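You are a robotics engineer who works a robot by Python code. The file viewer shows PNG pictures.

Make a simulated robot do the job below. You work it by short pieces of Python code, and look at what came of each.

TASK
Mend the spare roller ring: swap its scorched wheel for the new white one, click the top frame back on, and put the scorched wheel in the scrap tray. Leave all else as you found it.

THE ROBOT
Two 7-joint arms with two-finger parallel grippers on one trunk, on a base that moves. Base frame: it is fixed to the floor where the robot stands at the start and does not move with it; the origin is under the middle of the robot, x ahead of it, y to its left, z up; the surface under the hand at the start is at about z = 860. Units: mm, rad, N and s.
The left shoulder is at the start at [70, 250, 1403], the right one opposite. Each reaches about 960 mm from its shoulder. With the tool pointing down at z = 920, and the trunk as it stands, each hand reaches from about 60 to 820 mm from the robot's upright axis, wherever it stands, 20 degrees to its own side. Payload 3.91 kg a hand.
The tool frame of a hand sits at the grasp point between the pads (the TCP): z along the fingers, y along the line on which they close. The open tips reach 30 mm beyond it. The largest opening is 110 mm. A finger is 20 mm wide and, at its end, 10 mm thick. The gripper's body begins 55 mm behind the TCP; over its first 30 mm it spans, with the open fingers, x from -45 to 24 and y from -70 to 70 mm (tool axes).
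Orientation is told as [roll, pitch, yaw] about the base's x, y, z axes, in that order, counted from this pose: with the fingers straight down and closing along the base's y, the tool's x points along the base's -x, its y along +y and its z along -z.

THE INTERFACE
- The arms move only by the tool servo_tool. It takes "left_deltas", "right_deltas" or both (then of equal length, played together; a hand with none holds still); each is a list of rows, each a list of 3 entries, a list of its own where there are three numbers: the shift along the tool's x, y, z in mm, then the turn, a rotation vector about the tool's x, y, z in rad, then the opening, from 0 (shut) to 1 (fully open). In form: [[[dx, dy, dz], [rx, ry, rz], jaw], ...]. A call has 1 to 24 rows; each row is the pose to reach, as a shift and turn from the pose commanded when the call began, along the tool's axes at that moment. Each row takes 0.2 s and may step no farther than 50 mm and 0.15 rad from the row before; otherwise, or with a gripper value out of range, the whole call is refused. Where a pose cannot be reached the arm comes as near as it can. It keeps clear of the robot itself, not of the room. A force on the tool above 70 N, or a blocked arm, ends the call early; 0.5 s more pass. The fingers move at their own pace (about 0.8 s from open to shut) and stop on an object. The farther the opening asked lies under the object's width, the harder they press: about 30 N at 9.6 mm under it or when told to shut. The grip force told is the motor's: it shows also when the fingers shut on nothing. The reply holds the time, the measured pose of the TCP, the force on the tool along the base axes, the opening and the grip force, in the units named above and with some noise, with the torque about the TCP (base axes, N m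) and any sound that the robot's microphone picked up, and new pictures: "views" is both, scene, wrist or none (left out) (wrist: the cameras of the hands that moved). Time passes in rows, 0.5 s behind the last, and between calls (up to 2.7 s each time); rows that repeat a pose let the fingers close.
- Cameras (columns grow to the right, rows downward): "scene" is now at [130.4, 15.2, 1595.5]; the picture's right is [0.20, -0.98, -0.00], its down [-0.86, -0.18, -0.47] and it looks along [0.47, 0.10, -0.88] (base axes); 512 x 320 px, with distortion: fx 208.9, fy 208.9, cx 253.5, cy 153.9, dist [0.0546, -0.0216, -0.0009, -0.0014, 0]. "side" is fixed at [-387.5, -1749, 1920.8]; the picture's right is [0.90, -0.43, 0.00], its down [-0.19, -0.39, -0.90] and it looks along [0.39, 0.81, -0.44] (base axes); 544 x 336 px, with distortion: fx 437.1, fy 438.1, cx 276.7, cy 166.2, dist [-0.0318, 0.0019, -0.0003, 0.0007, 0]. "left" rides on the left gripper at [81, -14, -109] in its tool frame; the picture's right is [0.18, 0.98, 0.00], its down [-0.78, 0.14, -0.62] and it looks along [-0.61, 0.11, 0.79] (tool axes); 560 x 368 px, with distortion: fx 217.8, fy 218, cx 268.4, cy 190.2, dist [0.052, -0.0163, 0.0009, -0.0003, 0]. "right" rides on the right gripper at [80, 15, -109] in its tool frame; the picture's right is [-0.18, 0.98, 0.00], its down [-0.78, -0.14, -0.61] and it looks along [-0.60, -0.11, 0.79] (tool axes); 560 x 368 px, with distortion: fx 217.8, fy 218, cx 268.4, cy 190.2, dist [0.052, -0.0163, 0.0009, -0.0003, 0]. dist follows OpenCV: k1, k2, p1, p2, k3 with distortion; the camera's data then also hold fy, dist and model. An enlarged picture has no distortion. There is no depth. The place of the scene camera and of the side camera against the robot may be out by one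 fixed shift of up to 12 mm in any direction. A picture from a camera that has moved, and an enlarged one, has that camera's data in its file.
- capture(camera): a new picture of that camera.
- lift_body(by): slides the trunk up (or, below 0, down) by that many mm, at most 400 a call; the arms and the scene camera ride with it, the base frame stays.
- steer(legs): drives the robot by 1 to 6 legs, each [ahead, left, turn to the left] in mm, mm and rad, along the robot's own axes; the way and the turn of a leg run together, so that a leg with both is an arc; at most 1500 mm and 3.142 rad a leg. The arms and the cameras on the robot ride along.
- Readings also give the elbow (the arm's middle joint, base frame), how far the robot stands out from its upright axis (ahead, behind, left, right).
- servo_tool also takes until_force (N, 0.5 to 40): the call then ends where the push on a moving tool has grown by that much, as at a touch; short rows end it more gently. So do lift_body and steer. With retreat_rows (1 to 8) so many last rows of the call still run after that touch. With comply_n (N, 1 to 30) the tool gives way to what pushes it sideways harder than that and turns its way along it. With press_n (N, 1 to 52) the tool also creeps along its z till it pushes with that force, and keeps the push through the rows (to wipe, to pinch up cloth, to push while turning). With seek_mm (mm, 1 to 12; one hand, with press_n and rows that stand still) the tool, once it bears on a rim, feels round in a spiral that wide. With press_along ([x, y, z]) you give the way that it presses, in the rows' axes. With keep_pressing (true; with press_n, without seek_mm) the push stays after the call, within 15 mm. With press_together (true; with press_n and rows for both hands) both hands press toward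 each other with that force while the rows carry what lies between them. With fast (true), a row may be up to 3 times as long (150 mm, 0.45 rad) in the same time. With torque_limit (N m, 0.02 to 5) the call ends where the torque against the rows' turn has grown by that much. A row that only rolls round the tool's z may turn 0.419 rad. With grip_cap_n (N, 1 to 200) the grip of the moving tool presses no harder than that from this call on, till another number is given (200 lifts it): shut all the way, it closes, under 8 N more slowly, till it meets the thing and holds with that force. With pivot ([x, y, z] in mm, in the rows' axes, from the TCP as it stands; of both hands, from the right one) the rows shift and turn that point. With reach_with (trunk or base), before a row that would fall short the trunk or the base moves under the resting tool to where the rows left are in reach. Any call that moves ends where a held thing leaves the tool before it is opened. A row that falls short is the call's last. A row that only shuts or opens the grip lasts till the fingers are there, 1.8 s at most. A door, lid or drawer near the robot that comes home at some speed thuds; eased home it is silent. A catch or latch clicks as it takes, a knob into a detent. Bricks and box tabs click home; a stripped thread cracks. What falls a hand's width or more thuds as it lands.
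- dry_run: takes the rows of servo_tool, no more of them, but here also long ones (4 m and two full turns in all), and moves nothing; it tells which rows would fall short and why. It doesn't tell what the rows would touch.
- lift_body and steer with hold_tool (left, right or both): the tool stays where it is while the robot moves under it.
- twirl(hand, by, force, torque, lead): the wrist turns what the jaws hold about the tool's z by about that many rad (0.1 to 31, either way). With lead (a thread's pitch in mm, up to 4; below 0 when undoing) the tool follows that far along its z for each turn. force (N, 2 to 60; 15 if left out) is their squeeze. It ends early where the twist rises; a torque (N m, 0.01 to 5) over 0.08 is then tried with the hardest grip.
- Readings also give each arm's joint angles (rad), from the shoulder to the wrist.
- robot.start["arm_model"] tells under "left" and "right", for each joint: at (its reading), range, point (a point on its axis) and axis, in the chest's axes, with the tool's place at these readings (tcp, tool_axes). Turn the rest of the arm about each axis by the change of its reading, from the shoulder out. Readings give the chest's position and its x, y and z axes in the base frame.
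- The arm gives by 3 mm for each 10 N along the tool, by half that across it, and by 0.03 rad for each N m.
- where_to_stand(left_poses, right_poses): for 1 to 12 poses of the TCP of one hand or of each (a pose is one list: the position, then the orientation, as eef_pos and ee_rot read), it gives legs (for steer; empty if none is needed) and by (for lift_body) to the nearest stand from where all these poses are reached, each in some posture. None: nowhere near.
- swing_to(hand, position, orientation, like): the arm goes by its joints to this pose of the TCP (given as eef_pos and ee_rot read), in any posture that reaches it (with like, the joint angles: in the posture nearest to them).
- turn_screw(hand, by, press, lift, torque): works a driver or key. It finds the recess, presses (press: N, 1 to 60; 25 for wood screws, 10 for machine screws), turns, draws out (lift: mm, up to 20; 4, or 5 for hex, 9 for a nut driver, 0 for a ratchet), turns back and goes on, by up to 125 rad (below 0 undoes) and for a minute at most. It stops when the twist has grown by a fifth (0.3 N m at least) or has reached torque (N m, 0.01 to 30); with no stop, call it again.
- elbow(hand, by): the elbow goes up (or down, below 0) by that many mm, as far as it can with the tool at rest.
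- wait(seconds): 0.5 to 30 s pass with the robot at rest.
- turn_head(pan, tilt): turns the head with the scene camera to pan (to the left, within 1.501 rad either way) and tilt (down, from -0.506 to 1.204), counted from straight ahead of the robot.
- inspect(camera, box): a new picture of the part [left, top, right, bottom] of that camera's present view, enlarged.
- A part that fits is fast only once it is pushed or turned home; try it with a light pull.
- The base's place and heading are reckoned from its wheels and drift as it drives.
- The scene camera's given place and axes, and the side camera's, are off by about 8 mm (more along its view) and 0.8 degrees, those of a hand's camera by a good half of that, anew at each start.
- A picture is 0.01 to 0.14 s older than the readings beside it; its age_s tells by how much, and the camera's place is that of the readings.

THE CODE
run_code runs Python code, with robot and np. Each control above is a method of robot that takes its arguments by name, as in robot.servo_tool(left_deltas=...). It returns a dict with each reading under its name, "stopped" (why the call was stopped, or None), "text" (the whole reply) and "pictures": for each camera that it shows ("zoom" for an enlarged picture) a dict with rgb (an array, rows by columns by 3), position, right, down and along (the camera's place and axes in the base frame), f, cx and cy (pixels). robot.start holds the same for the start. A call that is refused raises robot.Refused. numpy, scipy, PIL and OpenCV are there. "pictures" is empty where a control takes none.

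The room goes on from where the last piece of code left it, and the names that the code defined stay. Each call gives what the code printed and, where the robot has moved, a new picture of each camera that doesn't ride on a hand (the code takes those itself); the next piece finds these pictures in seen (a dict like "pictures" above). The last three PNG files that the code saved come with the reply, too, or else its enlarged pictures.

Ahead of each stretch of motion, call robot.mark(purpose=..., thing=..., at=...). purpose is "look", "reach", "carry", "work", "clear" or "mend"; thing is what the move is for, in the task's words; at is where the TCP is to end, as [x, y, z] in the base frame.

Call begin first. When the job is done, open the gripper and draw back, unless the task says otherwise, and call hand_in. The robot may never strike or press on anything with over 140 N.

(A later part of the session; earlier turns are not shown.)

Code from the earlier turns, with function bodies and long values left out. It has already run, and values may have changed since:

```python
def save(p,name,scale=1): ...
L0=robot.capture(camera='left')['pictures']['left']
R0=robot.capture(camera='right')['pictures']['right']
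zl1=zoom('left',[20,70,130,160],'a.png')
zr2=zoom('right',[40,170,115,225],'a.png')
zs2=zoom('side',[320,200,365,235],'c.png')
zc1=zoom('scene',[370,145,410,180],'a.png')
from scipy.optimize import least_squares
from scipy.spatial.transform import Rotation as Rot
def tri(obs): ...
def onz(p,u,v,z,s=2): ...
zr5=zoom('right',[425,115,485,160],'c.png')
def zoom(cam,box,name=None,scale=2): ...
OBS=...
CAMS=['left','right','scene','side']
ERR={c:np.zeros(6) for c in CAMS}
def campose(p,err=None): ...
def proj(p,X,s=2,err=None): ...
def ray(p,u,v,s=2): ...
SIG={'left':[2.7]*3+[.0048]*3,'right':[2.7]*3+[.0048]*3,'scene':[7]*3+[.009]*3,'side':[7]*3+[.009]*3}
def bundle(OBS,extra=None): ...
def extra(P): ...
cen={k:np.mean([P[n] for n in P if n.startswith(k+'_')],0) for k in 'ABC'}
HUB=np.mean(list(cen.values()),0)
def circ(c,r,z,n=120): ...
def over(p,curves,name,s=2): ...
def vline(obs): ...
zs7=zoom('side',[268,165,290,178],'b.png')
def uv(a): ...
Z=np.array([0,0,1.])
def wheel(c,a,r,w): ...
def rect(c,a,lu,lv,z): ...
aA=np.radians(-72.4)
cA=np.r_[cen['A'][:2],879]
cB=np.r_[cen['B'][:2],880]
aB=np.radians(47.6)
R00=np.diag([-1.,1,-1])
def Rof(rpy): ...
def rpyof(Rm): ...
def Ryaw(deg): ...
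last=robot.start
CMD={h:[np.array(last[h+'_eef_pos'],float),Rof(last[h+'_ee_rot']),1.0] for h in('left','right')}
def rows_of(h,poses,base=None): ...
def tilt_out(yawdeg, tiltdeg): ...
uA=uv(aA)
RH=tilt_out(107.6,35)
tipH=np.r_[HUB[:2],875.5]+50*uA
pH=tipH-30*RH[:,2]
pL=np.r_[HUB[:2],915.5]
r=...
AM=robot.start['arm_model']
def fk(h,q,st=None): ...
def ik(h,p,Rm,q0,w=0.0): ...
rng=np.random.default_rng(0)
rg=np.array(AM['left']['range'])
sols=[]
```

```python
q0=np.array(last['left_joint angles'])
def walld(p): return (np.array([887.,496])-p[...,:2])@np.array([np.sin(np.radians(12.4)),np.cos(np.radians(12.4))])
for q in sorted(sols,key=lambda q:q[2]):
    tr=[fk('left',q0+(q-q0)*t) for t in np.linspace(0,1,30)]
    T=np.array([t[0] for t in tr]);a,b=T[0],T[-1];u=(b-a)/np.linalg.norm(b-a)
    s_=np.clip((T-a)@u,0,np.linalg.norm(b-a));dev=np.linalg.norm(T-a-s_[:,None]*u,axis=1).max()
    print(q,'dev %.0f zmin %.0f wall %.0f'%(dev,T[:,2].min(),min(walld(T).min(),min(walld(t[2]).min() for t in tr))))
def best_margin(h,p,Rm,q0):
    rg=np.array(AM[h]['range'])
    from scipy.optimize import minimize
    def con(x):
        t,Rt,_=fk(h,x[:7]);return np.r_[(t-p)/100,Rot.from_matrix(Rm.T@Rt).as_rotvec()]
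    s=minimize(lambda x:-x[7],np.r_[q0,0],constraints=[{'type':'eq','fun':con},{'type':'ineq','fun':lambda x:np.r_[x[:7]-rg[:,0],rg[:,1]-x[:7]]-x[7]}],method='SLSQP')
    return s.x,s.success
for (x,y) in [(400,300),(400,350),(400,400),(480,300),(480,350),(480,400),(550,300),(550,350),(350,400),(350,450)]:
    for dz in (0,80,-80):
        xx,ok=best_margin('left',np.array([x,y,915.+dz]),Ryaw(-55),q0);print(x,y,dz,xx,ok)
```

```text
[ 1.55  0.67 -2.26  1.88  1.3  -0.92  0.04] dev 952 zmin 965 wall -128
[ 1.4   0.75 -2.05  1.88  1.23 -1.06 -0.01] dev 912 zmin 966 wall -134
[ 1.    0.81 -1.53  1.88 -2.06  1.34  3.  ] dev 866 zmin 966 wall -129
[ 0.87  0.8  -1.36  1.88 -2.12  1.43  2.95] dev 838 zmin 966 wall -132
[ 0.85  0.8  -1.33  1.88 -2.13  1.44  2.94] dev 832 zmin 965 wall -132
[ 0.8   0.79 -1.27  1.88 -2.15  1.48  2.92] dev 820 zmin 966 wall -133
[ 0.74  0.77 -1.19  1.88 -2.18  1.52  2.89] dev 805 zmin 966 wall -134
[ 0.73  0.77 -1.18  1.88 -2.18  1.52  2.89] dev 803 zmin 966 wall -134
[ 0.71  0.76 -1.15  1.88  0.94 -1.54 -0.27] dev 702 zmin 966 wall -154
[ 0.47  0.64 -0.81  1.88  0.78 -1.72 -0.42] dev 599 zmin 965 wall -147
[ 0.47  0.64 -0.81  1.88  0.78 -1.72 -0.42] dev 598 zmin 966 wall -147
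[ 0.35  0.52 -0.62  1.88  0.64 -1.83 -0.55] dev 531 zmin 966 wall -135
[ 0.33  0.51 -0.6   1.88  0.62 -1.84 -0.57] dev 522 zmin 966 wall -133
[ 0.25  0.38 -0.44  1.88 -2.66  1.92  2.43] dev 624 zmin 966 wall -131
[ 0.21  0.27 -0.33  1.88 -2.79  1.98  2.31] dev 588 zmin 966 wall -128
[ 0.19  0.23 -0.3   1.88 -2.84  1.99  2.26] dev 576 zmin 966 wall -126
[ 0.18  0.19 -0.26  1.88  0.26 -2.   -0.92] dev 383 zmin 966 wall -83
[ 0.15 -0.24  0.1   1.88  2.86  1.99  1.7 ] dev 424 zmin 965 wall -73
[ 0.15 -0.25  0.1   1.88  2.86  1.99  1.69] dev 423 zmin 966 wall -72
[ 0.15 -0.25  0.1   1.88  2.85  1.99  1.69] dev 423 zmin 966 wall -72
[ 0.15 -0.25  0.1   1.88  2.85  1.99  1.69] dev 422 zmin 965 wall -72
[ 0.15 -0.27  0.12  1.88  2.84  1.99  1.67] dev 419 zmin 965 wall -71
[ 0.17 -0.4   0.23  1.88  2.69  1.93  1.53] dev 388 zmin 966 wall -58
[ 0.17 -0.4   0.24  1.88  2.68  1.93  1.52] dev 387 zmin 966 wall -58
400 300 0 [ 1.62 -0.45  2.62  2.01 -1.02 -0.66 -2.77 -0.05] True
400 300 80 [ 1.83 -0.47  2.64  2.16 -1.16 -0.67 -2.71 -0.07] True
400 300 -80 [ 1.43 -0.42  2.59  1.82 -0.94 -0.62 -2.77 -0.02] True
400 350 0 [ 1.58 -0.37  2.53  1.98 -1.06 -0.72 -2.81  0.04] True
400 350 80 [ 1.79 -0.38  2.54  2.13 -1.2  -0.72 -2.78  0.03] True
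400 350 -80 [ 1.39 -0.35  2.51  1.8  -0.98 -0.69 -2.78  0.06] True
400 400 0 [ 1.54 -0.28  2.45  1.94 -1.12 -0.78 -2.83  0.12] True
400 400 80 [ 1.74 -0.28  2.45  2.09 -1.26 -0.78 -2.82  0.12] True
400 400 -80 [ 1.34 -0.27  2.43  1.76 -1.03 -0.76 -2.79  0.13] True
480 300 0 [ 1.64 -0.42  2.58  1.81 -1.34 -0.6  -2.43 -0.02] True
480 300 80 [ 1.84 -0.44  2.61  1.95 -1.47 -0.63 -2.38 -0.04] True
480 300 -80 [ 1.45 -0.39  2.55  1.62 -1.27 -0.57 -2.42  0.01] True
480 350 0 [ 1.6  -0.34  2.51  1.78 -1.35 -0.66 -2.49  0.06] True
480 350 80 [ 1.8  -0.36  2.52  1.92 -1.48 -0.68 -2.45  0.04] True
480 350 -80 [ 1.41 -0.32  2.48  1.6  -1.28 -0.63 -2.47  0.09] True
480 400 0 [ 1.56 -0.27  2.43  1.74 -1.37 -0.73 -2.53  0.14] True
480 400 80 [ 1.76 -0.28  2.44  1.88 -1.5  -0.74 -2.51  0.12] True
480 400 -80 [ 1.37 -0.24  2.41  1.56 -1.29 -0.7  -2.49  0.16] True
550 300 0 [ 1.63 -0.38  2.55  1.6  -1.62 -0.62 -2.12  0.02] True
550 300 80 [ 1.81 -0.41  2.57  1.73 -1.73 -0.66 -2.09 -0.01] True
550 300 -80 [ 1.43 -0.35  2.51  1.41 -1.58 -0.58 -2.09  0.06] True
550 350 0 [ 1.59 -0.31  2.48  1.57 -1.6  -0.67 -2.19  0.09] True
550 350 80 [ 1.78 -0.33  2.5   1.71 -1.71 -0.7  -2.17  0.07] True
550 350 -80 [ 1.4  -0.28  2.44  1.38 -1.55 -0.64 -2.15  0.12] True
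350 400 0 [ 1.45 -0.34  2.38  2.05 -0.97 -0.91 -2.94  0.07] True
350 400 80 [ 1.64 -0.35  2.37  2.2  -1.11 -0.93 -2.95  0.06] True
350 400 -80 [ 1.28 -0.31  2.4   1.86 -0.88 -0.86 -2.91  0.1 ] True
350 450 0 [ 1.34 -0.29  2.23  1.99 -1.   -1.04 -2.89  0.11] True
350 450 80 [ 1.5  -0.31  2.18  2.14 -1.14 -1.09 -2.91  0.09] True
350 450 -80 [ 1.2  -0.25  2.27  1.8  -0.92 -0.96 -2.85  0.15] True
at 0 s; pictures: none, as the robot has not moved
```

```python
qR0=np.array(last['right_joint angles'])
def rel(p,Rm,bx,by,th,dz):
    Q=Rot.from_rotvec([0,0,-th]).as_matrix();return Q@(np.array(p,float)-[bx,by,0])-dz*Z,Q@Rm
KL=[(pL,Ryaw(-72.4)),(pL+60*Z-130*uA,Ryaw(-72.4))]
KR=[(pH,RH),(np.r_[cA[:2],912],Ryaw(17.6)),(np.r_[cA[:2],980],Ryaw(17.6)),(np.array([561,-419,912.]),Ryaw(-55)),(np.array([658,-87,900.]),Ryaw(0))]
for (bx,by,th) in [(0,0,-.3),(0,0,-.36),(0,-60,-.2),(0,-100,-.12),(0,-150,0),(-40,0,-.3),(-40,-60,-.2)]:
  for dz in (0,-80):
    out=[]
    for h,K,qq in(('left',KL,q0),('right',KR,qR0)):
        for p,Rm in K:
            xx,ok=best_margin(h,*rel(p,Rm,bx,by,th,dz),qq);out.append('%.2f(%.2f)%s'%(xx[7],xx[3],'' if ok else '!'))
    print(bx,by,th,dz,rel(pL,RH,bx,by,th,dz)[0],out)
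```

```text
0 0 -0.3 0 [402.6 346.1 915.5] ['0.03(1.98)', '0.07(2.14)', '0.14(0.87)', '0.02(0.90)', '0.06(1.05)', '0.87(1.18)', '0.15(0.52)']
0 0 -0.3 -80 [402.6 346.1 995.5] ['0.02(2.13)', '0.05(2.26)', '0.20(1.09)', '0.06(1.08)', '0.08(1.18)', '0.80(1.34)', '0.26(0.80)']
0 0 -0.36 0 [381.12 369.62 915.5 ] ['0.07(2.01)', '0.09(2.16)', '0.05(0.78)', '-0.05(0.82)', '-0.01(0.99)', '0.85(1.11)', '-0.02(0.27)']
0 0 -0.36 -80 [381.12 369.62 995.5 ] ['0.06(2.16)', '0.07(2.29)', '0.12(1.02)', '-0.01(1.01)', '0.00(1.12)', '0.80(1.27)', '0.15(0.68)']
0 -60 -0.2 0 [423.22 362.98 915.5 ] ['0.06(1.92)', '0.08(2.04)', '0.10(0.81)', '-0.03(0.79)', '0.02(0.96)', '0.87(1.34)', '0.19(0.59)']
0 -60 -0.2 -80 [423.22 362.98 995.5 ] ['0.05(2.07)', '0.06(2.16)', '0.17(1.04)', '0.02(0.99)', '0.04(1.09)', '0.80(1.49)', '0.29(0.85)']
0 -100 -0.12 0 [446.09 367.71 915.5 ] ['0.08(1.86)', '0.09(1.95)', '0.09(0.77)', '-0.06(0.71)', '-0.00(0.90)', '0.87(1.44)', '0.23(0.64)']
0 -100 -0.12 -80 [446.09 367.71 995.5 ] ['0.06(2.00)', '0.07(2.07)', '0.16(1.00)', '0.00(0.92)', '0.03(1.03)', '0.80(1.59)', '0.32(0.88)']
0 -150 0 0 [486.9  361.66 915.5 ] ['0.08(1.75)', '0.10(1.82)', '0.10(0.73)', '-0.07(0.61)', '-0.00(0.83)', '0.87(1.56)', '0.30(0.71)']
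0 -150 0 -80 [486.9  361.66 995.5 ] ['0.06(1.89)', '0.09(1.93)', '0.18(0.97)', '0.01(0.85)', '0.04(0.97)', '0.80(1.70)', '0.39(0.94)']
-40 0 -0.3 0 [440.82 357.92 915.5 ] ['0.06(1.88)', '0.13(2.04)', '0.03(0.61)', '-0.07(0.66)', '-0.01(0.86)', '0.84(0.99)', '-58300393285622.05(0.10)!']
-40 0 -0.3 -80 [440.82 357.92 995.5 ] ['0.05(2.02)', '0.12(2.16)', '0.12(0.89)', '-0.00(0.89)', '0.02(1.00)', '0.80(1.16)', '0.09(0.41)']
-40 -60 -0.2 0 [462.43 370.93 915.5 ] ['0.09(1.81)', '0.14(1.94)', '-0.01(0.54)', '-0.14(0.52)', '-0.05(0.76)', '0.87(1.18)', '-43194901662971.67(0.10)!']
-40 -60 -0.2 -80 [462.43 370.93 995.5 ] ['0.07(1.95)', '0.13(2.05)', '0.10(0.84)', '-0.05(0.79)', '-0.01(0.91)', '0.80(1.33)', '0.15(0.52)']
at 0 s; pictures: none, as the robot has not moved
```

```python
RL=tilt_out(107.6,-45);print(RL)
def left_grip_pose(hub,zedge=883.,deep=5.):
    # the fingers' lower edge crosses the hub's axis at zedge; the tip goes 'deep' beyond it
    e=np.r_[hub[:2],zedge]
    return e+10*RL[:,0]-(30-deep)*RL[:,2]
pL=left_grip_pose(HUB);print(pL)
for p in (pL-50*RL[:,2],pL,pL+40*Z,pL+40*Z-90*uA):
    xx,ok=best_margin('left',p,RL,np.array([1.5,-.3,2.45,1.8,-1.4,-1.3,0.3]));print(p,xx,ok,fk('left',xx[:7])[2][[3,5]].ravel())
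r=robot.dry_run(left_deltas=rows_of('left',[(pL-50*RL[:,2],RL,.5),(pL,RL,.5),(pL+40*Z,RL,.5),(pL+40*Z-90*uA,RL,.5)]));print(r['text'])
def toolpts(st,h,pts): return np.array(pts,float)@Rof(st[h+'_ee_rot']).T+np.array(st[h+'_eef_pos'])
def fingers(st,h):
    w=st[h+'_width']/2;out=[]
    for sg in(-1,1):
        out.append(toolpts(st,h,[[10,sg*w,-20],[10,sg*w,30],[-10,sg*w,30],[-10,sg*w,-20]]))
        out.append(toolpts(st,h,[[10,sg*w,30],[10,sg*(w+10),30],[10,sg*(w+10),10]]))
    return out
zf1=zoom('right',[150,150,230,230]);zf2=zoom('right',[330,125,410,205])
over(zf1,fingers(last,'right'),'a.png');over(zf2,fingers(last,'right'),'b.png')
zf3=zoom('left',[140,110,400,230]);over(zf3,fingers(last,'left'),'c.png')
```

```text
[[ 0.21 -0.95  0.21]
 [-0.67 -0.3  -0.67]
 [ 0.71  0.   -0.71]]
[483.69 221.77 907.75]
[473.   255.47 943.1 ] [ 1.5  -0.3   2.46  1.82 -1.07 -1.51  0.09  0.1 ] True [ 454.12  144.19 1359.46  432.42  383.56 1077.44]
[483.69 221.77 907.75] [ 1.45 -0.34  2.5   1.74 -1.   -1.44  0.13  0.06] True [ 446.64  128.54 1339.26  443.11  349.86 1042.09]
[483.69 221.77 947.75] [ 1.54 -0.35  2.51  1.83 -1.05 -1.45  0.12  0.05] True [ 449.41  123.77 1375.59  443.11  349.86 1082.09]
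[456.48 307.56 947.75] [ 1.46 -0.22  2.38  1.81 -1.12 -1.59  0.05  0.18] True [ 459.36  176.23 1343.07  415.9   435.65 1082.09]
every row is in reach
at 0 s; pictures: scene, side, a.png, b.png, c.png
```

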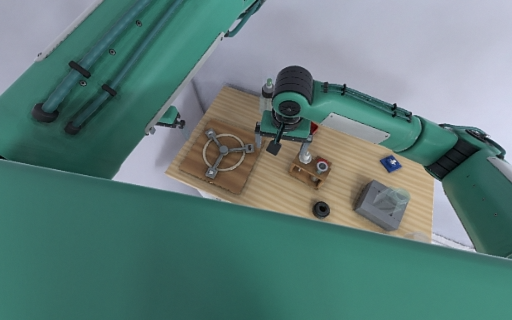

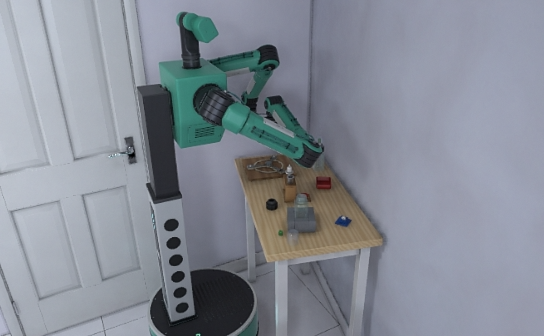

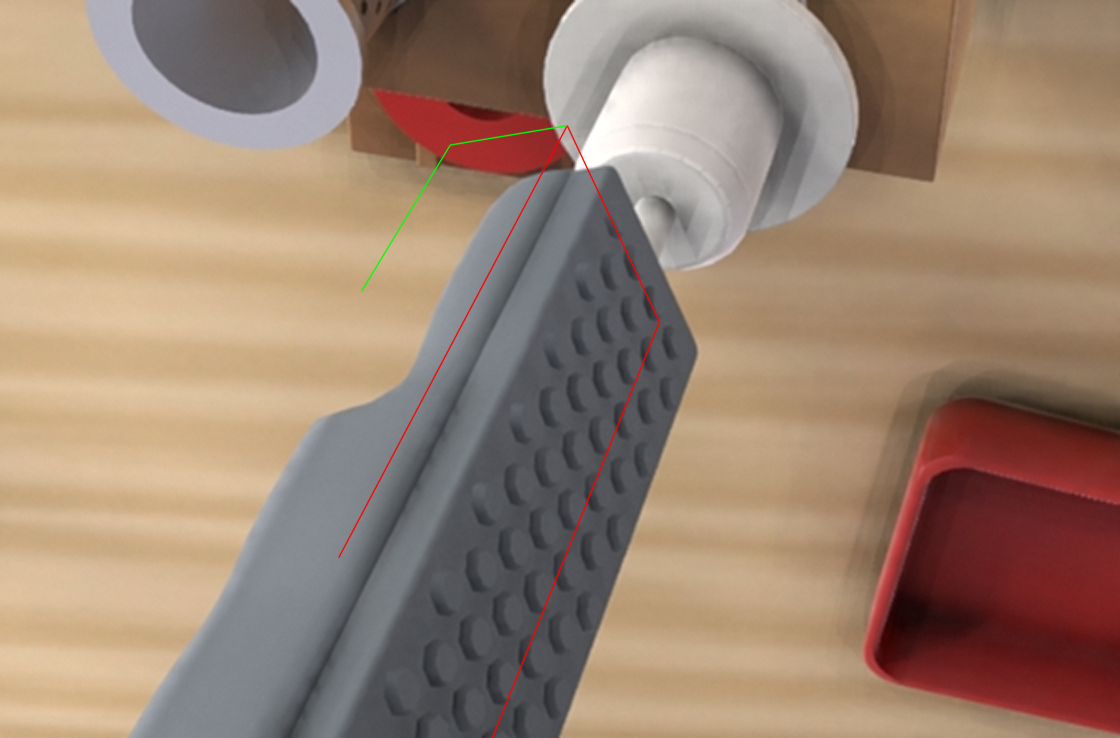

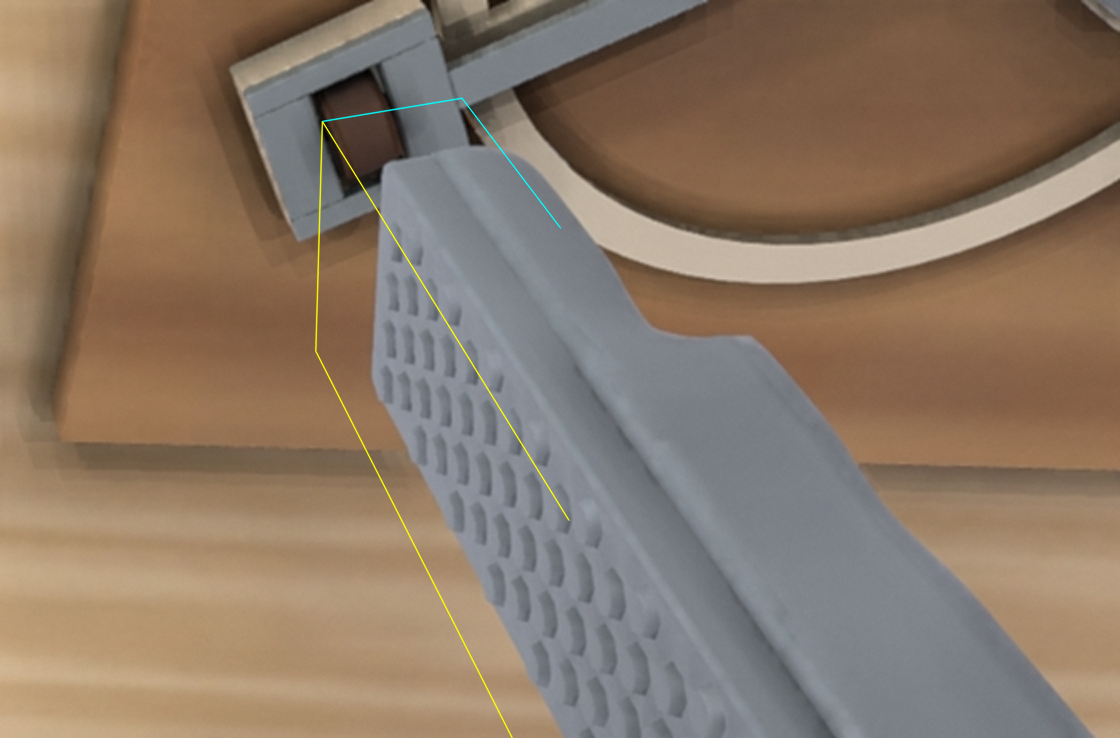

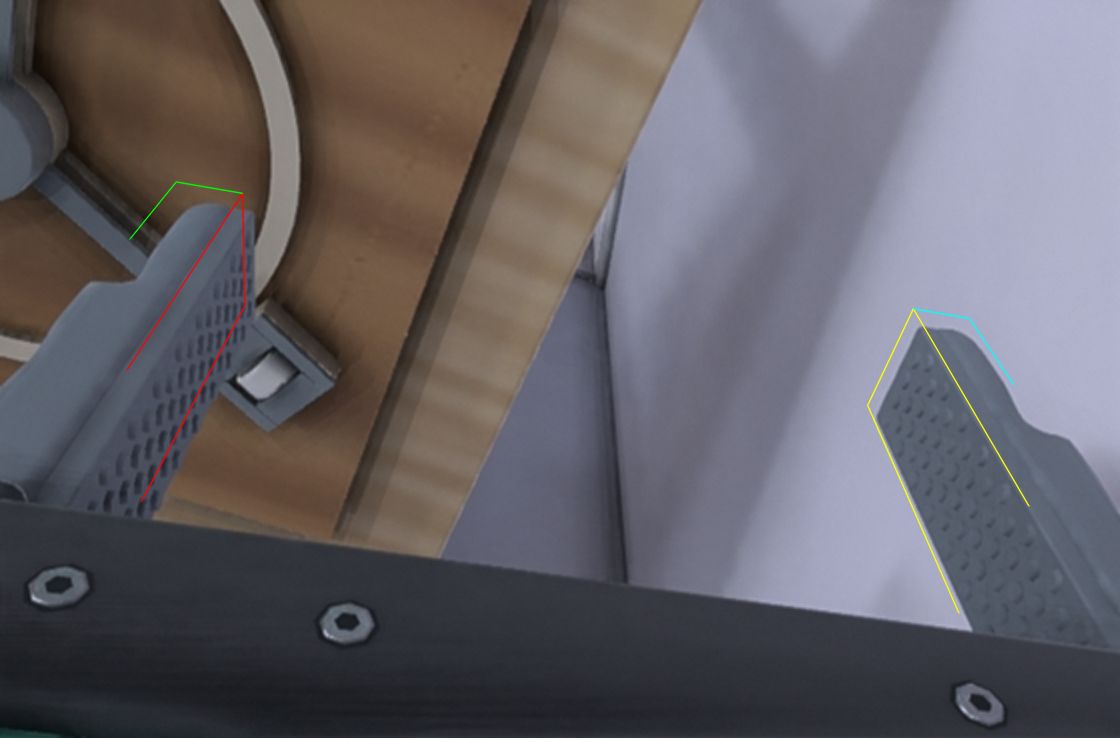

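```python
for i in range(3):
    r=robot.capture(camera='right');p=r['pictures']['right'];print([k for k in r if k not in('pictures',)][:8],p['position'],p['along']*1000)
zf4=zoom('left',[160,120,220,180],'a.png');zf5=zoom('left',[330,150,390,210],'b.png')
zf6=zoom('scene',[248,120,315,170],'c.png')
```

```text
['stopped', 'text', 'taken'] [ 343.2   16.1 1214. ] [ 604.3 -109.2 -789.2]
['stopped', 'text', 'taken'] [ 343.2   16.1 1214. ] [ 604.3 -109.2 -789.2]
['stopped', 'text', 'taken'] [ 343.2   16.1 1214. ] [ 604.3 -109.2 -789.2]
at 0 s; pictures: a.png, b.png, c.png
```

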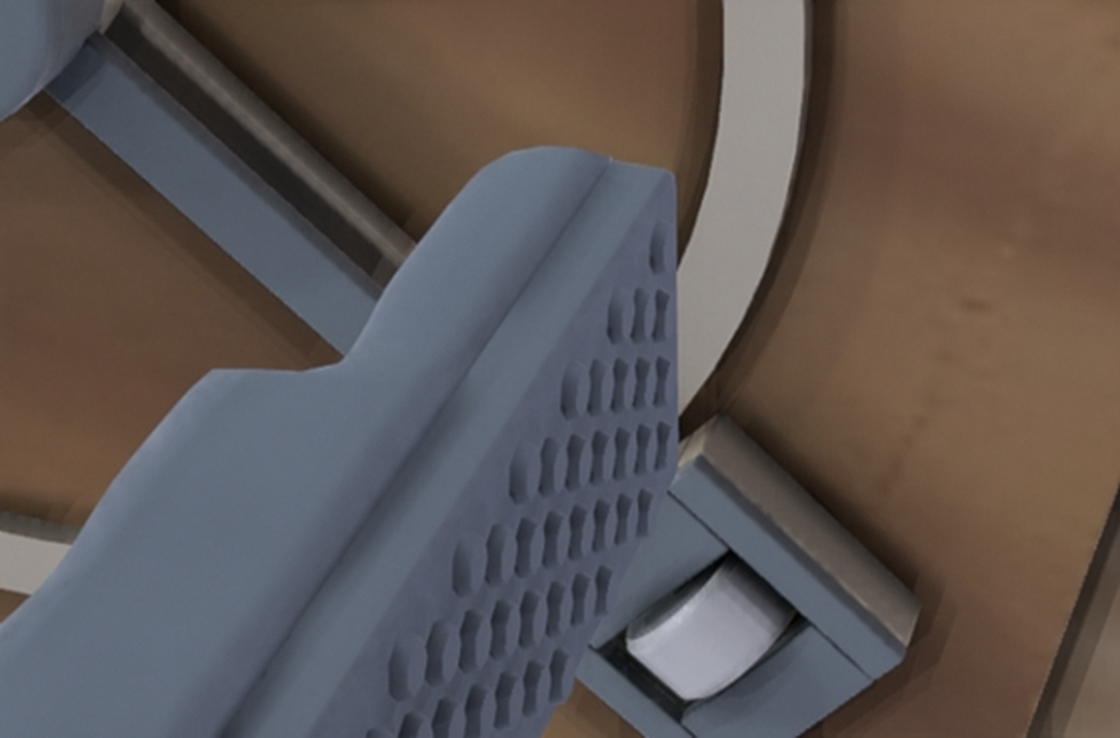

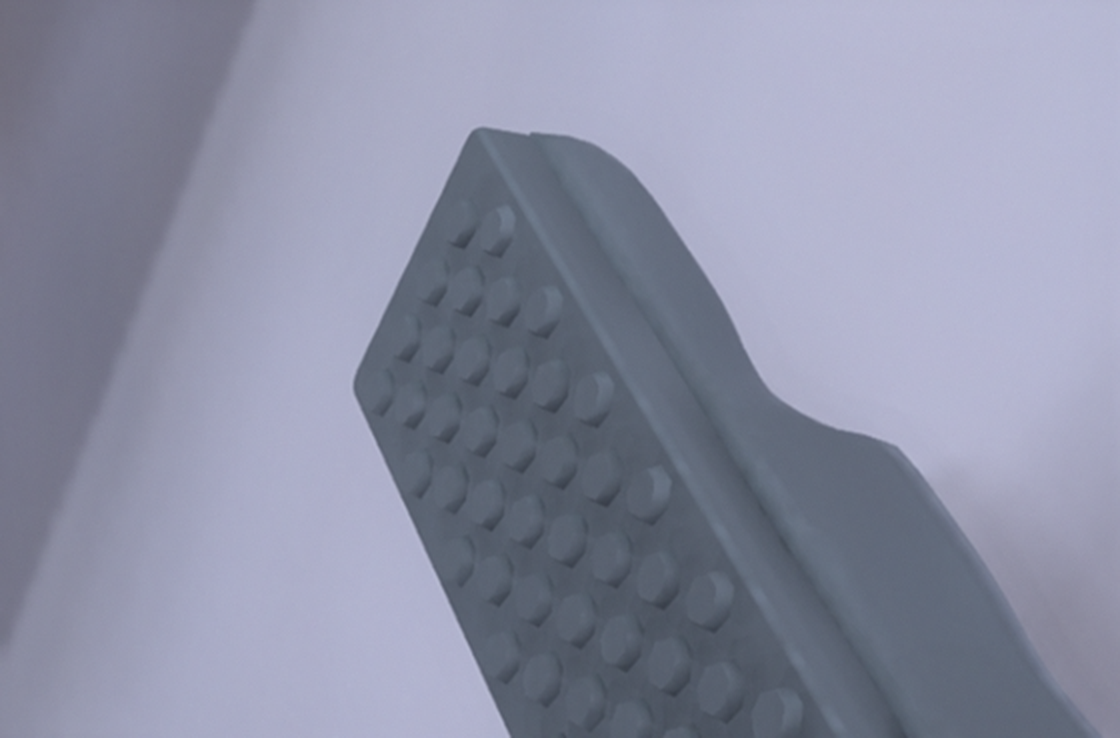

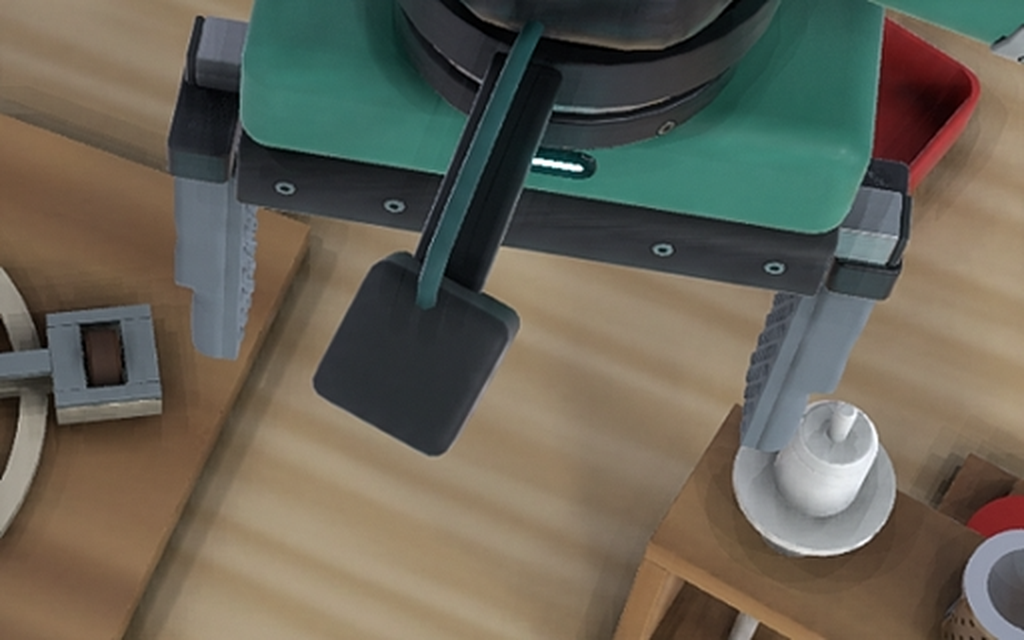

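```python
ST0=robot.start
# nominal camera mounts in the tool frames
MOUNT={}
for h,p in(('left',L0),('right',R0)):
    Rt=Rof(ST0[h+'_ee_rot']);Rc=np.array([p['right'],p['down'],p['along']]).T
    MOUNT[h]=(Rt.T@(p['position']-np.array(ST0[h+'_eef_pos'])),Rt.T@Rc);print(MOUNT[h][0],MOUNT[h][1].T.round(4).tolist())
TOBS=[('right',zf1,'tip',1,-1,612,165),('right',zf1,'tip',-1,-1,699,352),('right',zf2,'tip',1,1,384,161),('right',zf2,'tip',-1,1,371,385),
('left',zf4,'tip',1,-1,675,172),('left',zf4,'tip',-1,-1,680,468),('left',zf5,'tip',1,1,477,125),('left',zf5,'tip',-1,1,351,385),
('right',zf6,'tip',1,1,238,360),('right',zf6,'tip',1,-1,742,446),
('right',R0,'so',0,-1,279,547),('right',R0,'si',0,-1,389,534),('right',R0,'si',0,1,682,501),('right',R0,'so',0,1,819,488),
('left',L0,'so',0,-1,307,440),('left',L0,'si',0,-1,441,457),('left',L0,'si',0,1,735,494),('left',L0,'so',0,1,847,510),
('right',zf6,'so',0,1,285,188),('right',zf6,'si',0,1,394,206),('right',zf6,'si',0,-1,662,250),('right',zf6,'so',0,-1,774,268)]
G=np.array([10,55,30,24,-62,50,27.])
def gpt(g,kind,sx,sy):
    return [sx*g[0],sy*g[1],g[2]] if kind=='tip' else [g[3],sy*(g[5] if kind=='so' else g[6]),g[4]]
def bundle(OBS,extra=None,verbose=True):
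    global G
    names=list(OBS);X0=np.array([tri(OBS[n])[0] for n in names])
    def un(x): return {c:x[6*i:6*i+6] for i,c in enumerate(CAMS)},x[24:31],dict(zip(names,x[31:].reshape(-1,3)))
    def f(x):
        e,g,P=un(x);r=[]
        for c in CAMS: r+=list(e[c]/SIG[c])
        r+=list((g[:3]-[10,55,30])/[.5,.5,1.5])
        for h,p,kind,sx,sy,u,v in TOBS: r+=list((proj(p,toolpts(ST0,h,gpt(g,kind,sx,sy)),err=e)-[u,v])/(4 if kind=='tip' else 2))
        for n in names:
            for p,u,v in OBS[n]: r+=list((proj(p,P[n],err=e)-[u,v])/p.get('sig',2.5))
        if extra: r+=list(extra(P))
        return np.array(r)
    x0=np.r_[np.concatenate([ERR[c] for c in CAMS]),G,X0.ravel()]
    s=least_squares(f,x0,loss='soft_l1',f_scale=2,x_scale='jac')
    e,G,P=un(s.x);ERR.update(e)
    for c in CAMS: print(c,e[c][:3],np.degrees(e[c][3:]))
    print('G',G,'cost',s.cost)
    if verbose:
        print([np.round(proj(p,toolpts(ST0,h,gpt(G,kind,sx,sy)))-[u,v]).tolist() for h,p,kind,sx,sy,u,v in TOBS])
        for n in P: print(n,P[n],[np.round(proj(p,P[n])-[u,v],0).tolist() for p,u,v in OBS[n]])
    return P
P=bundle(OBS,extra)
cen={k:np.mean([P[n] for n in P if n.startswith(k+'_')],0) for k in 'ABC'}
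HUB=np.mean(list(cen.values()),0);print(cen,HUB)
```

```text
[  78.93  -16.2  -108.96] [[0.1777, 0.9841, -0.0001], [-0.7734, 0.1396, -0.6183], [-0.6085, 0.11, 0.7859]]
[  80.58   15.19 -109.77] [[-0.1801, 0.9837, 0.0002], [-0.7768, -0.1421, -0.6135], [-0.6034, -0.1106, 0.7897]]
left [-3.38  1.83 -2.04] [ 0.48 -0.14 -0.37]
right [-3.64 -5.48 -1.13] [-0.57  0.15  0.06]
scene [ 1.15  4.52 -0.16] [-0.7  -0.29  0.4 ]
side [ 5.51  8.76 -2.26] [-0.11 -0.25  0.06]
G [  9.66  55.3   29.61  22.89 -63.12  45.99  25.29] cost 37.8120131907897
[[0.0, 1.0], [-1.0, 1.0], [-2.0, 5.0], [-1.0, -0.0], [-0.0, -4.0], [-3.0, 2.0], [-1.0, -2.0], [1.0, -2.0], [1.0, -0.0], [-3.0, -1.0], [-0.0, -0.0], [1.0, -1.0], [1.0, -1.0], [0.0, -1.0], [1.0, 1.0], [1.0, 0.0], [0.0, 1.0], [0.0, 1.0], [-0.0, 0.0], [-0.0, -0.0], [0.0, -0.0], [0.0, 0.0]]
A_on [504.14  92.94 882.39] [[-0.0, -0.0], [1.0, -0.0], [1.0, -2.0], [-1.0, -0.0]]
A_in [494.51 123.57 882.33] [[-1.0, 1.0], [1.0, -2.0], [1.0, -1.0], [-0.0, -0.0]]
A_of [534.29 102.81 882.6 ] [[1.0, -1.0], [-0.0, 1.0], [0.0, 1.0], [0.0, -0.0]]
A_if [524.4  132.69 882.79] [[1.0, -1.0], [1.0, 3.0], [2.0, -0.0]]
B_ol [550.16 305.57 882.63] [[-0.0, 1.0], [-2.0, -1.0], [1.0, -0.0], [-1.0, 0.0]]
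B_of [573.81 284.3  882.72] [[-0.0, -0.0], [1.0, 2.0], [0.0, -1.0], [0.0, 0.0]]
B_if [552.52 260.85 882.53] [[0.0, -1.0], [0.0, -0.0], [-0.0, -0.0]]
B_il [529.2  282.21 882.01] [[-0.0, -2.0], [0.0, -2.0], [-1.0, -1.0], [1.0, 1.0]]
C_il [404.7  242.32 882.34] [[1.0, -0.0], [2.0, 1.0], [1.0, -1.0], [-1.0, 1.0]]
C_ir [398.   211.17 882.8 ] [[2.0, 1.0], [1.0, 1.0], [-0.0, -0.0], [1.0, -0.0]]
C_or [366.79 217.65 882.61] [[-2.0, -1.0], [-1.0, 0.0], [-1.0, -0.0]]
C_ol [373.38 248.63 882.62] [[-1.0, -2.0], [-1.0, 1.0], [-0.0, -0.0]]
bd_nl [382.84 358.33 870.46] [[-1.0, 0.0], [-3.0, 2.0], [-1.0, -2.0]]
bd_fr [579.52  59.79 870.78] [[2.0, -0.0], [-0.0, 1.0], [2.0, 4.0], [1.0, -1.0]]
bd_fl [631.49 305.28 870.47] [[-2.0, 3.0], [2.0, -2.0], [2.0, -1.0]]
bd_nr [329.75 112.42 870.66] [[-3.0, 3.0], [2.0, 1.0]]
tb_nl [358.63 409.18 857.27] [[-0.0, 0.0], [-2.0, 1.0], [0.0, -0.0]]
tb_fr [ 641.65 -592.22  857.2 ] [[-0.0, 0.0], [-0.0, -0.0]]
g_ln [ 352.86 -283.79  912.47] [[-0.0, -1.0], [-0.0, -1.0], [1.0, -0.0]]
g_lf [ 457.9  -331.22  912.75] [[0.0, 1.0], [0.0, 0.0], [-1.0, 0.0]]
r_nr [ 406.29 -160.5   948.45] [[0.0, -2.0], [0.0, -1.0], [1.0, -1.0]]
r_nl [450.55 -50.65 947.28] [[1.0, -0.0], [1.0, 2.0], [1.0, -1.0]]
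h_py [ 566.65 -382.93  864.19] [[-1.0, 1.0], [-3.0, 3.0], [-0.0, 4.0]]
h_px [ 597.55 -427.69  865.37] [[0.0, 1.0], [-0.0, -0.0], [0.0, 0.0]]
h_my [ 552.19 -458.99  865.32] [[0.0, -0.0], [0.0, -0.0], [-0.0, -0.0]]
h_mx [ 521.2  -413.64  865.04] [[0.0, -2.0], [1.0, -1.0], [-0.0, -2.0]]
hub [482.45 208.58 893.12] [[-1.0, -0.0], [-4.0, 0.0], [-1.0, 2.0]]
{'A': array([514.34, 113.  , 882.53]), 'B': array([551.42, 283.23, 882.47]), 'C': array([385.72, 229.94, 882.59])} [483.82 208.73 882.53]
at 0 s; pictures: none, as the robot has not moved
```

```python
print(robot.start['pictures'].keys())
r=robot.capture(camera='left');print(r['text'],r['taken'],r['pictures']['left']['position'])
r=robot.wait(seconds=0.5);print(r['text'])
p=robot.capture(camera='left')['pictures']['left'];print(p['position'],p['along']*1000)
p=robot.capture(camera='right')['pictures']['right'];print(p['position'],p['along']*1000)
```

```text
dict_keys(['scene', 'right', 'left', 'side'])
taken  [ 368.3  349.3 1140.8]
clock: 0.5
left_eef_pos: [447.2, 365.4, 1032.0]
left_ee_rot: [0.0, 0.003, 0.0]
left_ft_force: [-0.4, 0.9, 0.4]
left_mean force: [0.52, -0.02, -0.16]
left_ft_torque: [0.03, 0.0, 0.03]
left_width: 109.9
left_gripper_force: 0.1
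left_joint angles: [1.831, -0.412, 2.435, 2.063, -1.415, -0.796, -1.609]
left_elbow: [429.0, 101.4, 1483.4]
right_eef_pos: [424.2, 0.8, 1104.5]
right_ee_rot: [0.001, 0.001, 0.001]
right_ft_force: [0.0, -0.2, 0.2]
right_mean force: [-0.04, -0.11, -0.05]
right_ft_torque: [-0.01, 0.01, 0.02]
right_width: 109.9
right_gripper_force: 0.1
right_joint angles: [0.998, 0.314, -1.293, 2.021, 1.1, -1.861, 1.559]
right_elbow: [397.7, -354.8, 1198.8]
trunk travel left (down, up): [-838.0, 102.0]
robot x, y, heading: [3.0, 0.3, 0.004]
stands out: [509.0, 290.0, 435.0, 425.0]
chest position: [5.6, -0.4, 1402.1]
chest axes: [[1.0, 0.0, -0.0039], [0.0, 1.0, 0.0], [0.0039, 0.0, 1.0]]
head pan, tilt: [0.202, 1.072]
[ 368.7  349.1 1141.2] [ 605.3  110.1 -788.3]
[ 343.7   15.8 1214.3] [ 603.5 -109.4 -789.8]
at 1 s; pictures: scene, side
```

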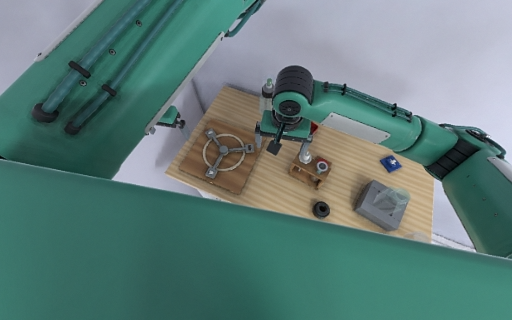

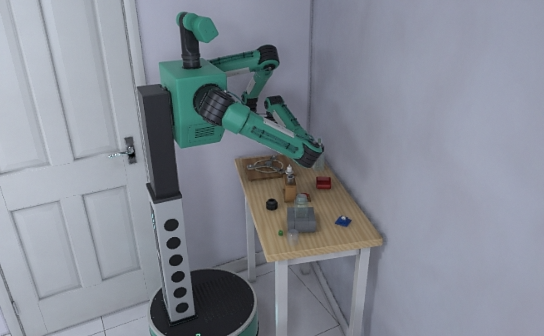

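```python
from scipy.spatial.transform import Slerp
last=r
def dense(h,keys,rnd=25.,start=None):
    K=[tuple(start or CMD[h])]+[tuple(k) for k in keys]
    d=[max(np.linalg.norm(K[i+1][0]-K[i][0]),Rot.from_matrix(K[i][1].T@K[i+1][1]).magnitude()*320,1e-3) for i in range(len(K)-1)]
    s=np.r_[0,np.cumsum(d)];n=max(int(s[-1]),20);t=np.linspace(0,s[-1],n+1)
    Pp=np.array([np.interp(t,s,[k[0][j] for k in K]) for j in range(3)]).T
    J=np.interp(t,s,[k[2] for k in K])
    Q=Slerp(s,Rot.from_matrix([k[1] for k in K]))(np.clip(t,0,s[-1])).as_quat()
    for i in range(1,len(Q)):
        if Q[i]@Q[i-1]<0:Q[i]*=-1
    A=np.c_[Pp,Q,J];B=A.copy();w0=int(rnd*n/s[-1])
    for i in range(n+1):
        w=min(w0,i,n-i);B[i]=A[i-w:i+w+1].mean(0)
    return B
def sample(B,n,ease=0.25):
    Rr=Rot.from_quat(B[:,3:7])
    ds=np.maximum(np.linalg.norm(np.diff(B[:,:3],axis=0),axis=1),(Rr[:-1].inv()*Rr[1:]).magnitude()*320)+1e-9
    s=np.r_[0,np.cumsum(ds)]
    tt=np.linspace(0,1,401);v=np.minimum(1,np.minimum((tt+.03)/ease,(1.03-tt)/ease));u=np.r_[0,np.cumsum((v[1:]+v[:-1])/2)];u/=u[-1]
    ss=np.interp(np.arange(1,n+1)/n,tt,u)*s[-1]
    C=np.array([np.interp(ss,s,B[:,j]) for j in range(8)]).T
    return [(c[:3],Rot.from_quat(c[3:7]).as_matrix(),float(np.clip(c[7],0,1))) for c in C],np.diff(np.r_[0,ss]).max()
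def plan(keys,step=46.,rnd=25.,nmin=2,ease=0.25):
    Bs={h:dense(h,k,rnd) for h,k in keys.items()}
    for n in range(nmin,25):
        S={h:sample(B,n,ease) for h,B in Bs.items()}
        if max(s[1] for s in S.values())<=step: return {h:s[0] for h,s in S.items()}
    raise ValueError('too long')
def brief(r):
    print('t',r['clock'],'stopped:',r['stopped'])
    for h in('left','right'):
        Rm=Rof(r[h+'_ee_rot'])
        print(h,r[h+'_eef_pos'],'err',np.array(r[h+'_eef_pos'])-CMD[h][0],'rot err',Rot.from_matrix(Rm@CMD[h][1].T).as_rotvec()*1000,'F',r[h+'_ft_force'],r.get(h+'_mean force',''),'T',r[h+'_ft_torque'],'w',r[h+'_width'],'g',r[h+'_gripper_force'])
    known=set(ST0)|{'left_mean force','right_mean force'}
    print({k:v for k,v in r.items() if k not in known})
def run(pl,**kw):
    global last
    r=robot.servo_tool(**{h+'_deltas':rows_of(h,ps) for h,ps in pl.items()},**kw);last=r
    for h,ps in pl.items(): CMD[h]=[ps[-1][0].copy(),ps[-1][1].copy(),ps[-1][2]]
    brief(r);return r
def dry(pl): print(robot.dry_run(**{h+'_deltas':rows_of(h,ps) for h,ps in pl.items()})['text'])
for h in CMD: CMD[h][0]=(np.array(ST0[h+'_eef_pos'])+np.array(last[h+'_eef_pos']))/2
d=cen['A']-HUB;aA=np.mean([np.arctan2(*(cen[k]-HUB)[1::-1])-np.radians(o) for k,o in(('A',0),('B',120),('C',240))]);uA=uv(aA);yawA=np.degrees(aA)+180;print(yawA)
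RL=tilt_out(yawA,-45);RH=tilt_out(yawA,15)
pL=left_grip_pose(HUB,882.)
def hold_pose(hub,zring): return np.r_[hub[:2],zring]+50*uA-10*RH[:,0]-30*RH[:,2]
pH=hold_pose(HUB,874.7)
pl=plan({'left':[(pL-40*RL[:,2]+8*Z,RL,0.5)],'right':[(pH+35*Z,RH,1.0)]})
print(len(pl['left']),pL,pH);dry(pl)
for a,b in list(zip(pl['left'],pl['right']))[::2]:
    cl=a[0]+a[1]@MOUNT['left'][0];cr=b[0]+b[1]@MOUNT['right'][0]
    print(a[0],'camL',cl,b[0],'camR',cr,'camL to right axis %.0f'%min(np.linalg.norm(cl-(b[0]-s*b[1][:,2])) for s in range(0,200,10)))
```

```text
107.75387810935308
18 [480.59 218.83 906.75] [498.49 162.91 906.27]
every row is in reach
[ 447.45  363.54 1030.39] camL [ 369.92  346.42 1140.21] [ 425.24    3.53 1101.8 ] camR [ 343.94   15.88 1211.39] camL to right axis 347
[ 449.38  354.24 1023.48] camL [ 379.15  333.31 1137.48] [ 431.03   16.13 1089.11] camR [ 347.43   14.38 1197.65] camL to right axis 322
[ 452.64  338.59 1011.88] camL [ 395.94  314.2  1132.52] [ 440.76   37.3  1067.79] camR [ 357.99   11.67 1173.92] camL to right axis 284
[456.07 322.1  999.65] camL [ 414.47  298.22 1126.39] [ 451.01   59.61 1045.31] camR [ 375.4     9.92 1148.19] camL to right axis 248
[459.51 305.61 987.42] camL [ 432.77  286.47 1118.88] [ 461.27   81.93 1022.83] camR [ 398.77   10.91 1121.94] camL to right axis 218
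[462.94 289.12 975.19] camL [ 449.71  278.59 1109.64] [ 471.53  104.25 1000.36] camR [ 427.22   16.09 1095.42] camL to right axis 193
[466.37 272.63 962.95] camL [ 464.29  273.95 1098.45] [481.79 126.56 977.88] camR [ 459.52   26.61 1068.9 ] camL to right axis 171
[469.63 256.98 951.35] camL [ 475.18  271.72 1085.95] [491.52 147.74 956.55] camR [ 492.36   42.27 1044.01] camL to right axis 153
[471.57 247.67 944.45] camL [ 480.07  271.04 1077.66] [497.31 160.33 943.86] camR [ 512.33   54.37 1029.4 ] camL to right axis 142
at 1 s; pictures: scene, side
```

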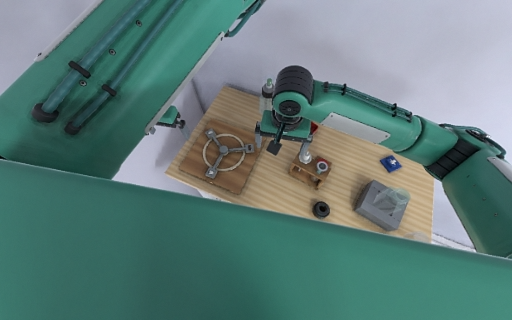

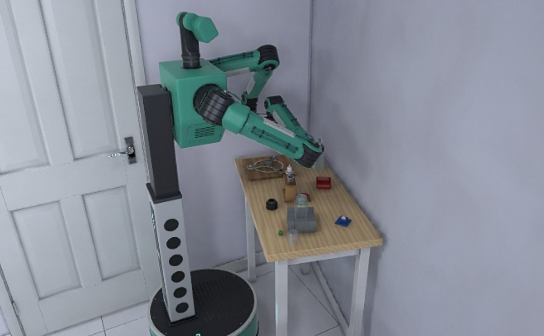

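```python
robot.mark(purpose='reach',thing='top frame hub and bottom ring of the roller ring',at=pl['left'][-1][0].tolist())
r=run(pl,views='wrist')
print(r['left_joint angles'],r['right_joint angles'],r['left_elbow'],r['right_elbow'],r['chest position'],r['robot x, y, heading'])
def cap(cam,name=None):
    p=robot.capture(camera=cam)['pictures'][cam];p['cam']=cam
    if name: save(p,name,2)
    return p
L1=cap('left','a.png');R1=cap('right','b.png');ST1=r
for h,p in(('left',L1),('right',R1)):
    Rt=Rof(r[h+'_ee_rot']);print(Rt.T@(p['position']-np.array(r[h+'_eef_pos'])),MOUNT[h][0])
```

```text
t 6.0 stopped: None
left [471.2, 246.0, 943.0] err [-0.77  0.23 -0.03] rot err [ 0.7  -4.23 -3.42] F [0.3, 0.1, -0.9]  T [-0.02, 0.02, 0.01] w 54.7 g 0.0
right [498.4, 163.5, 943.7] err [-0.09  0.59  2.43] rot err [-5.16  0.38 -0.15] F [-0.2, 0.1, -0.2]  T [-0.01, 0.0, -0.01] w 109.9 g 0.1
{"left joints allow a turn about the tool's z of": [3.142, -2.967], "right joints allow a turn about the tool's z of": [3.84, -2.443]}
[1.566, -0.255, 2.562, 1.855, -1.107, -1.424, 0.031] [1.065, 0.014, -1.637, 1.325, 1.223, -1.164, -0.546] [458.8, 158.9, 1378.4] [420.3, -234.3, 1207.2] [4.8, 0.4, 1399.2] [3.0, 0.3, 0.004]
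[  81.04  -15.62 -106.97] [  78.93  -16.2  -108.96]
[  80.73   15.68 -108.25] [  80.58   15.19 -109.77]
at 6 s; pictures: scene, side, a.png, b.png
```

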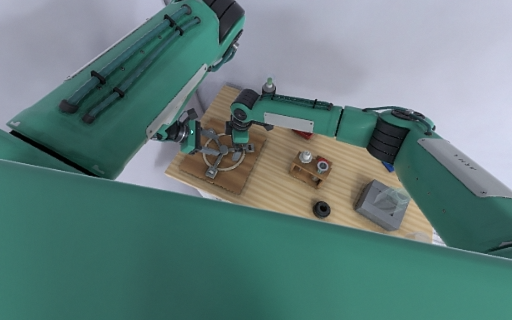

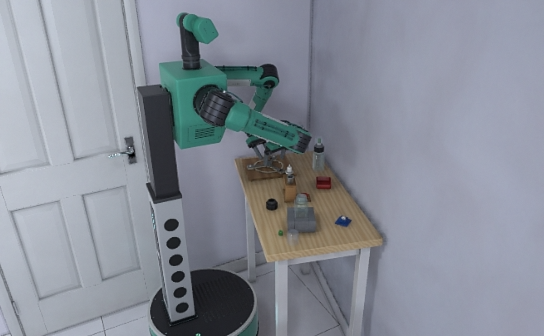

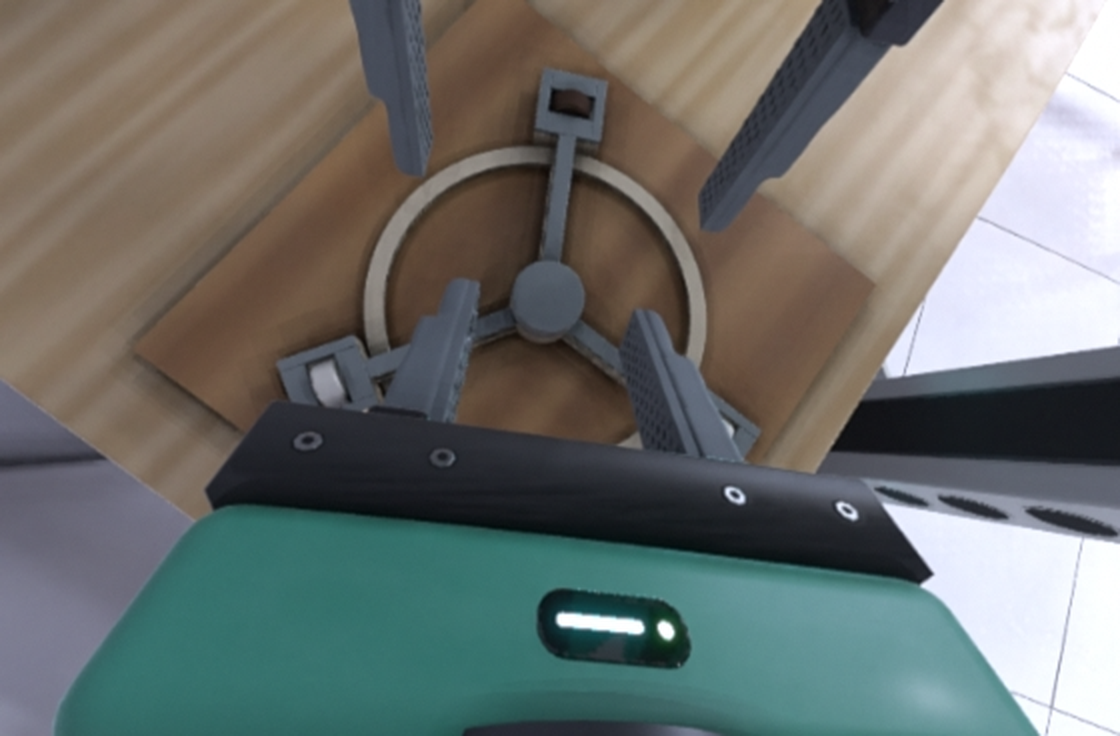

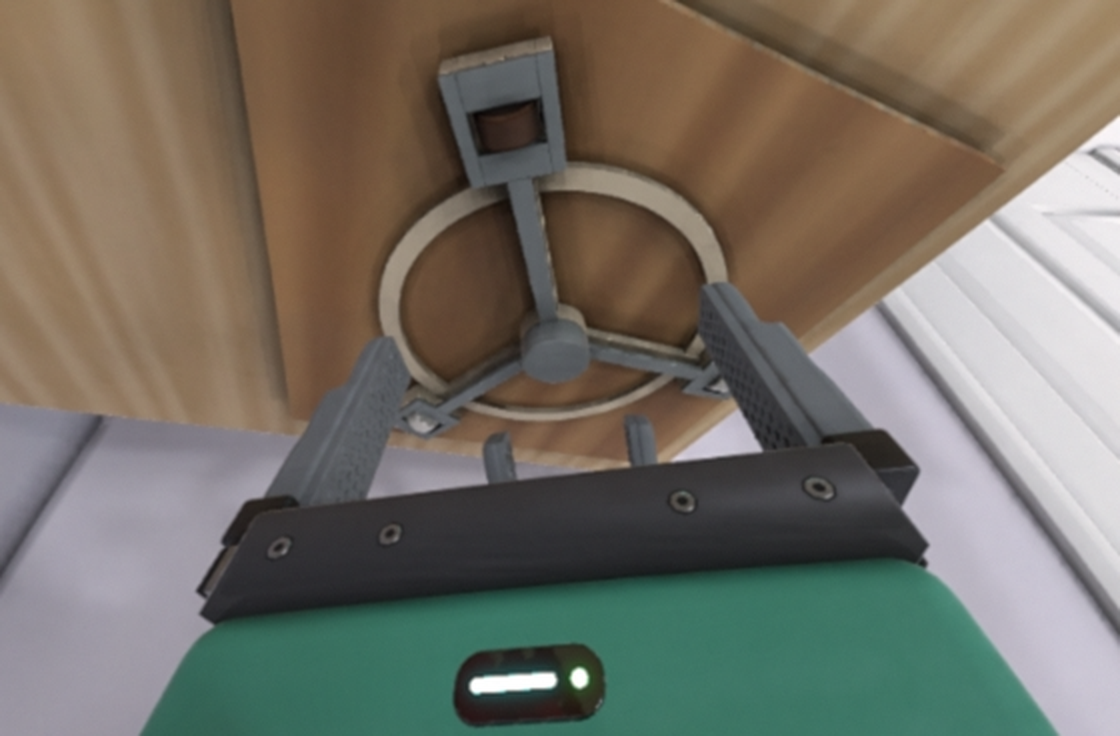

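```python
yl1=zoom('left',[225,25,345,180],'a.png');yl2=zoom('left',[120,120,330,225],'b.png');yr1=zoom('right',[190,10,340,110],'c.png')
```

```text
at 6 s; pictures: a.png, b.png, c.png
```

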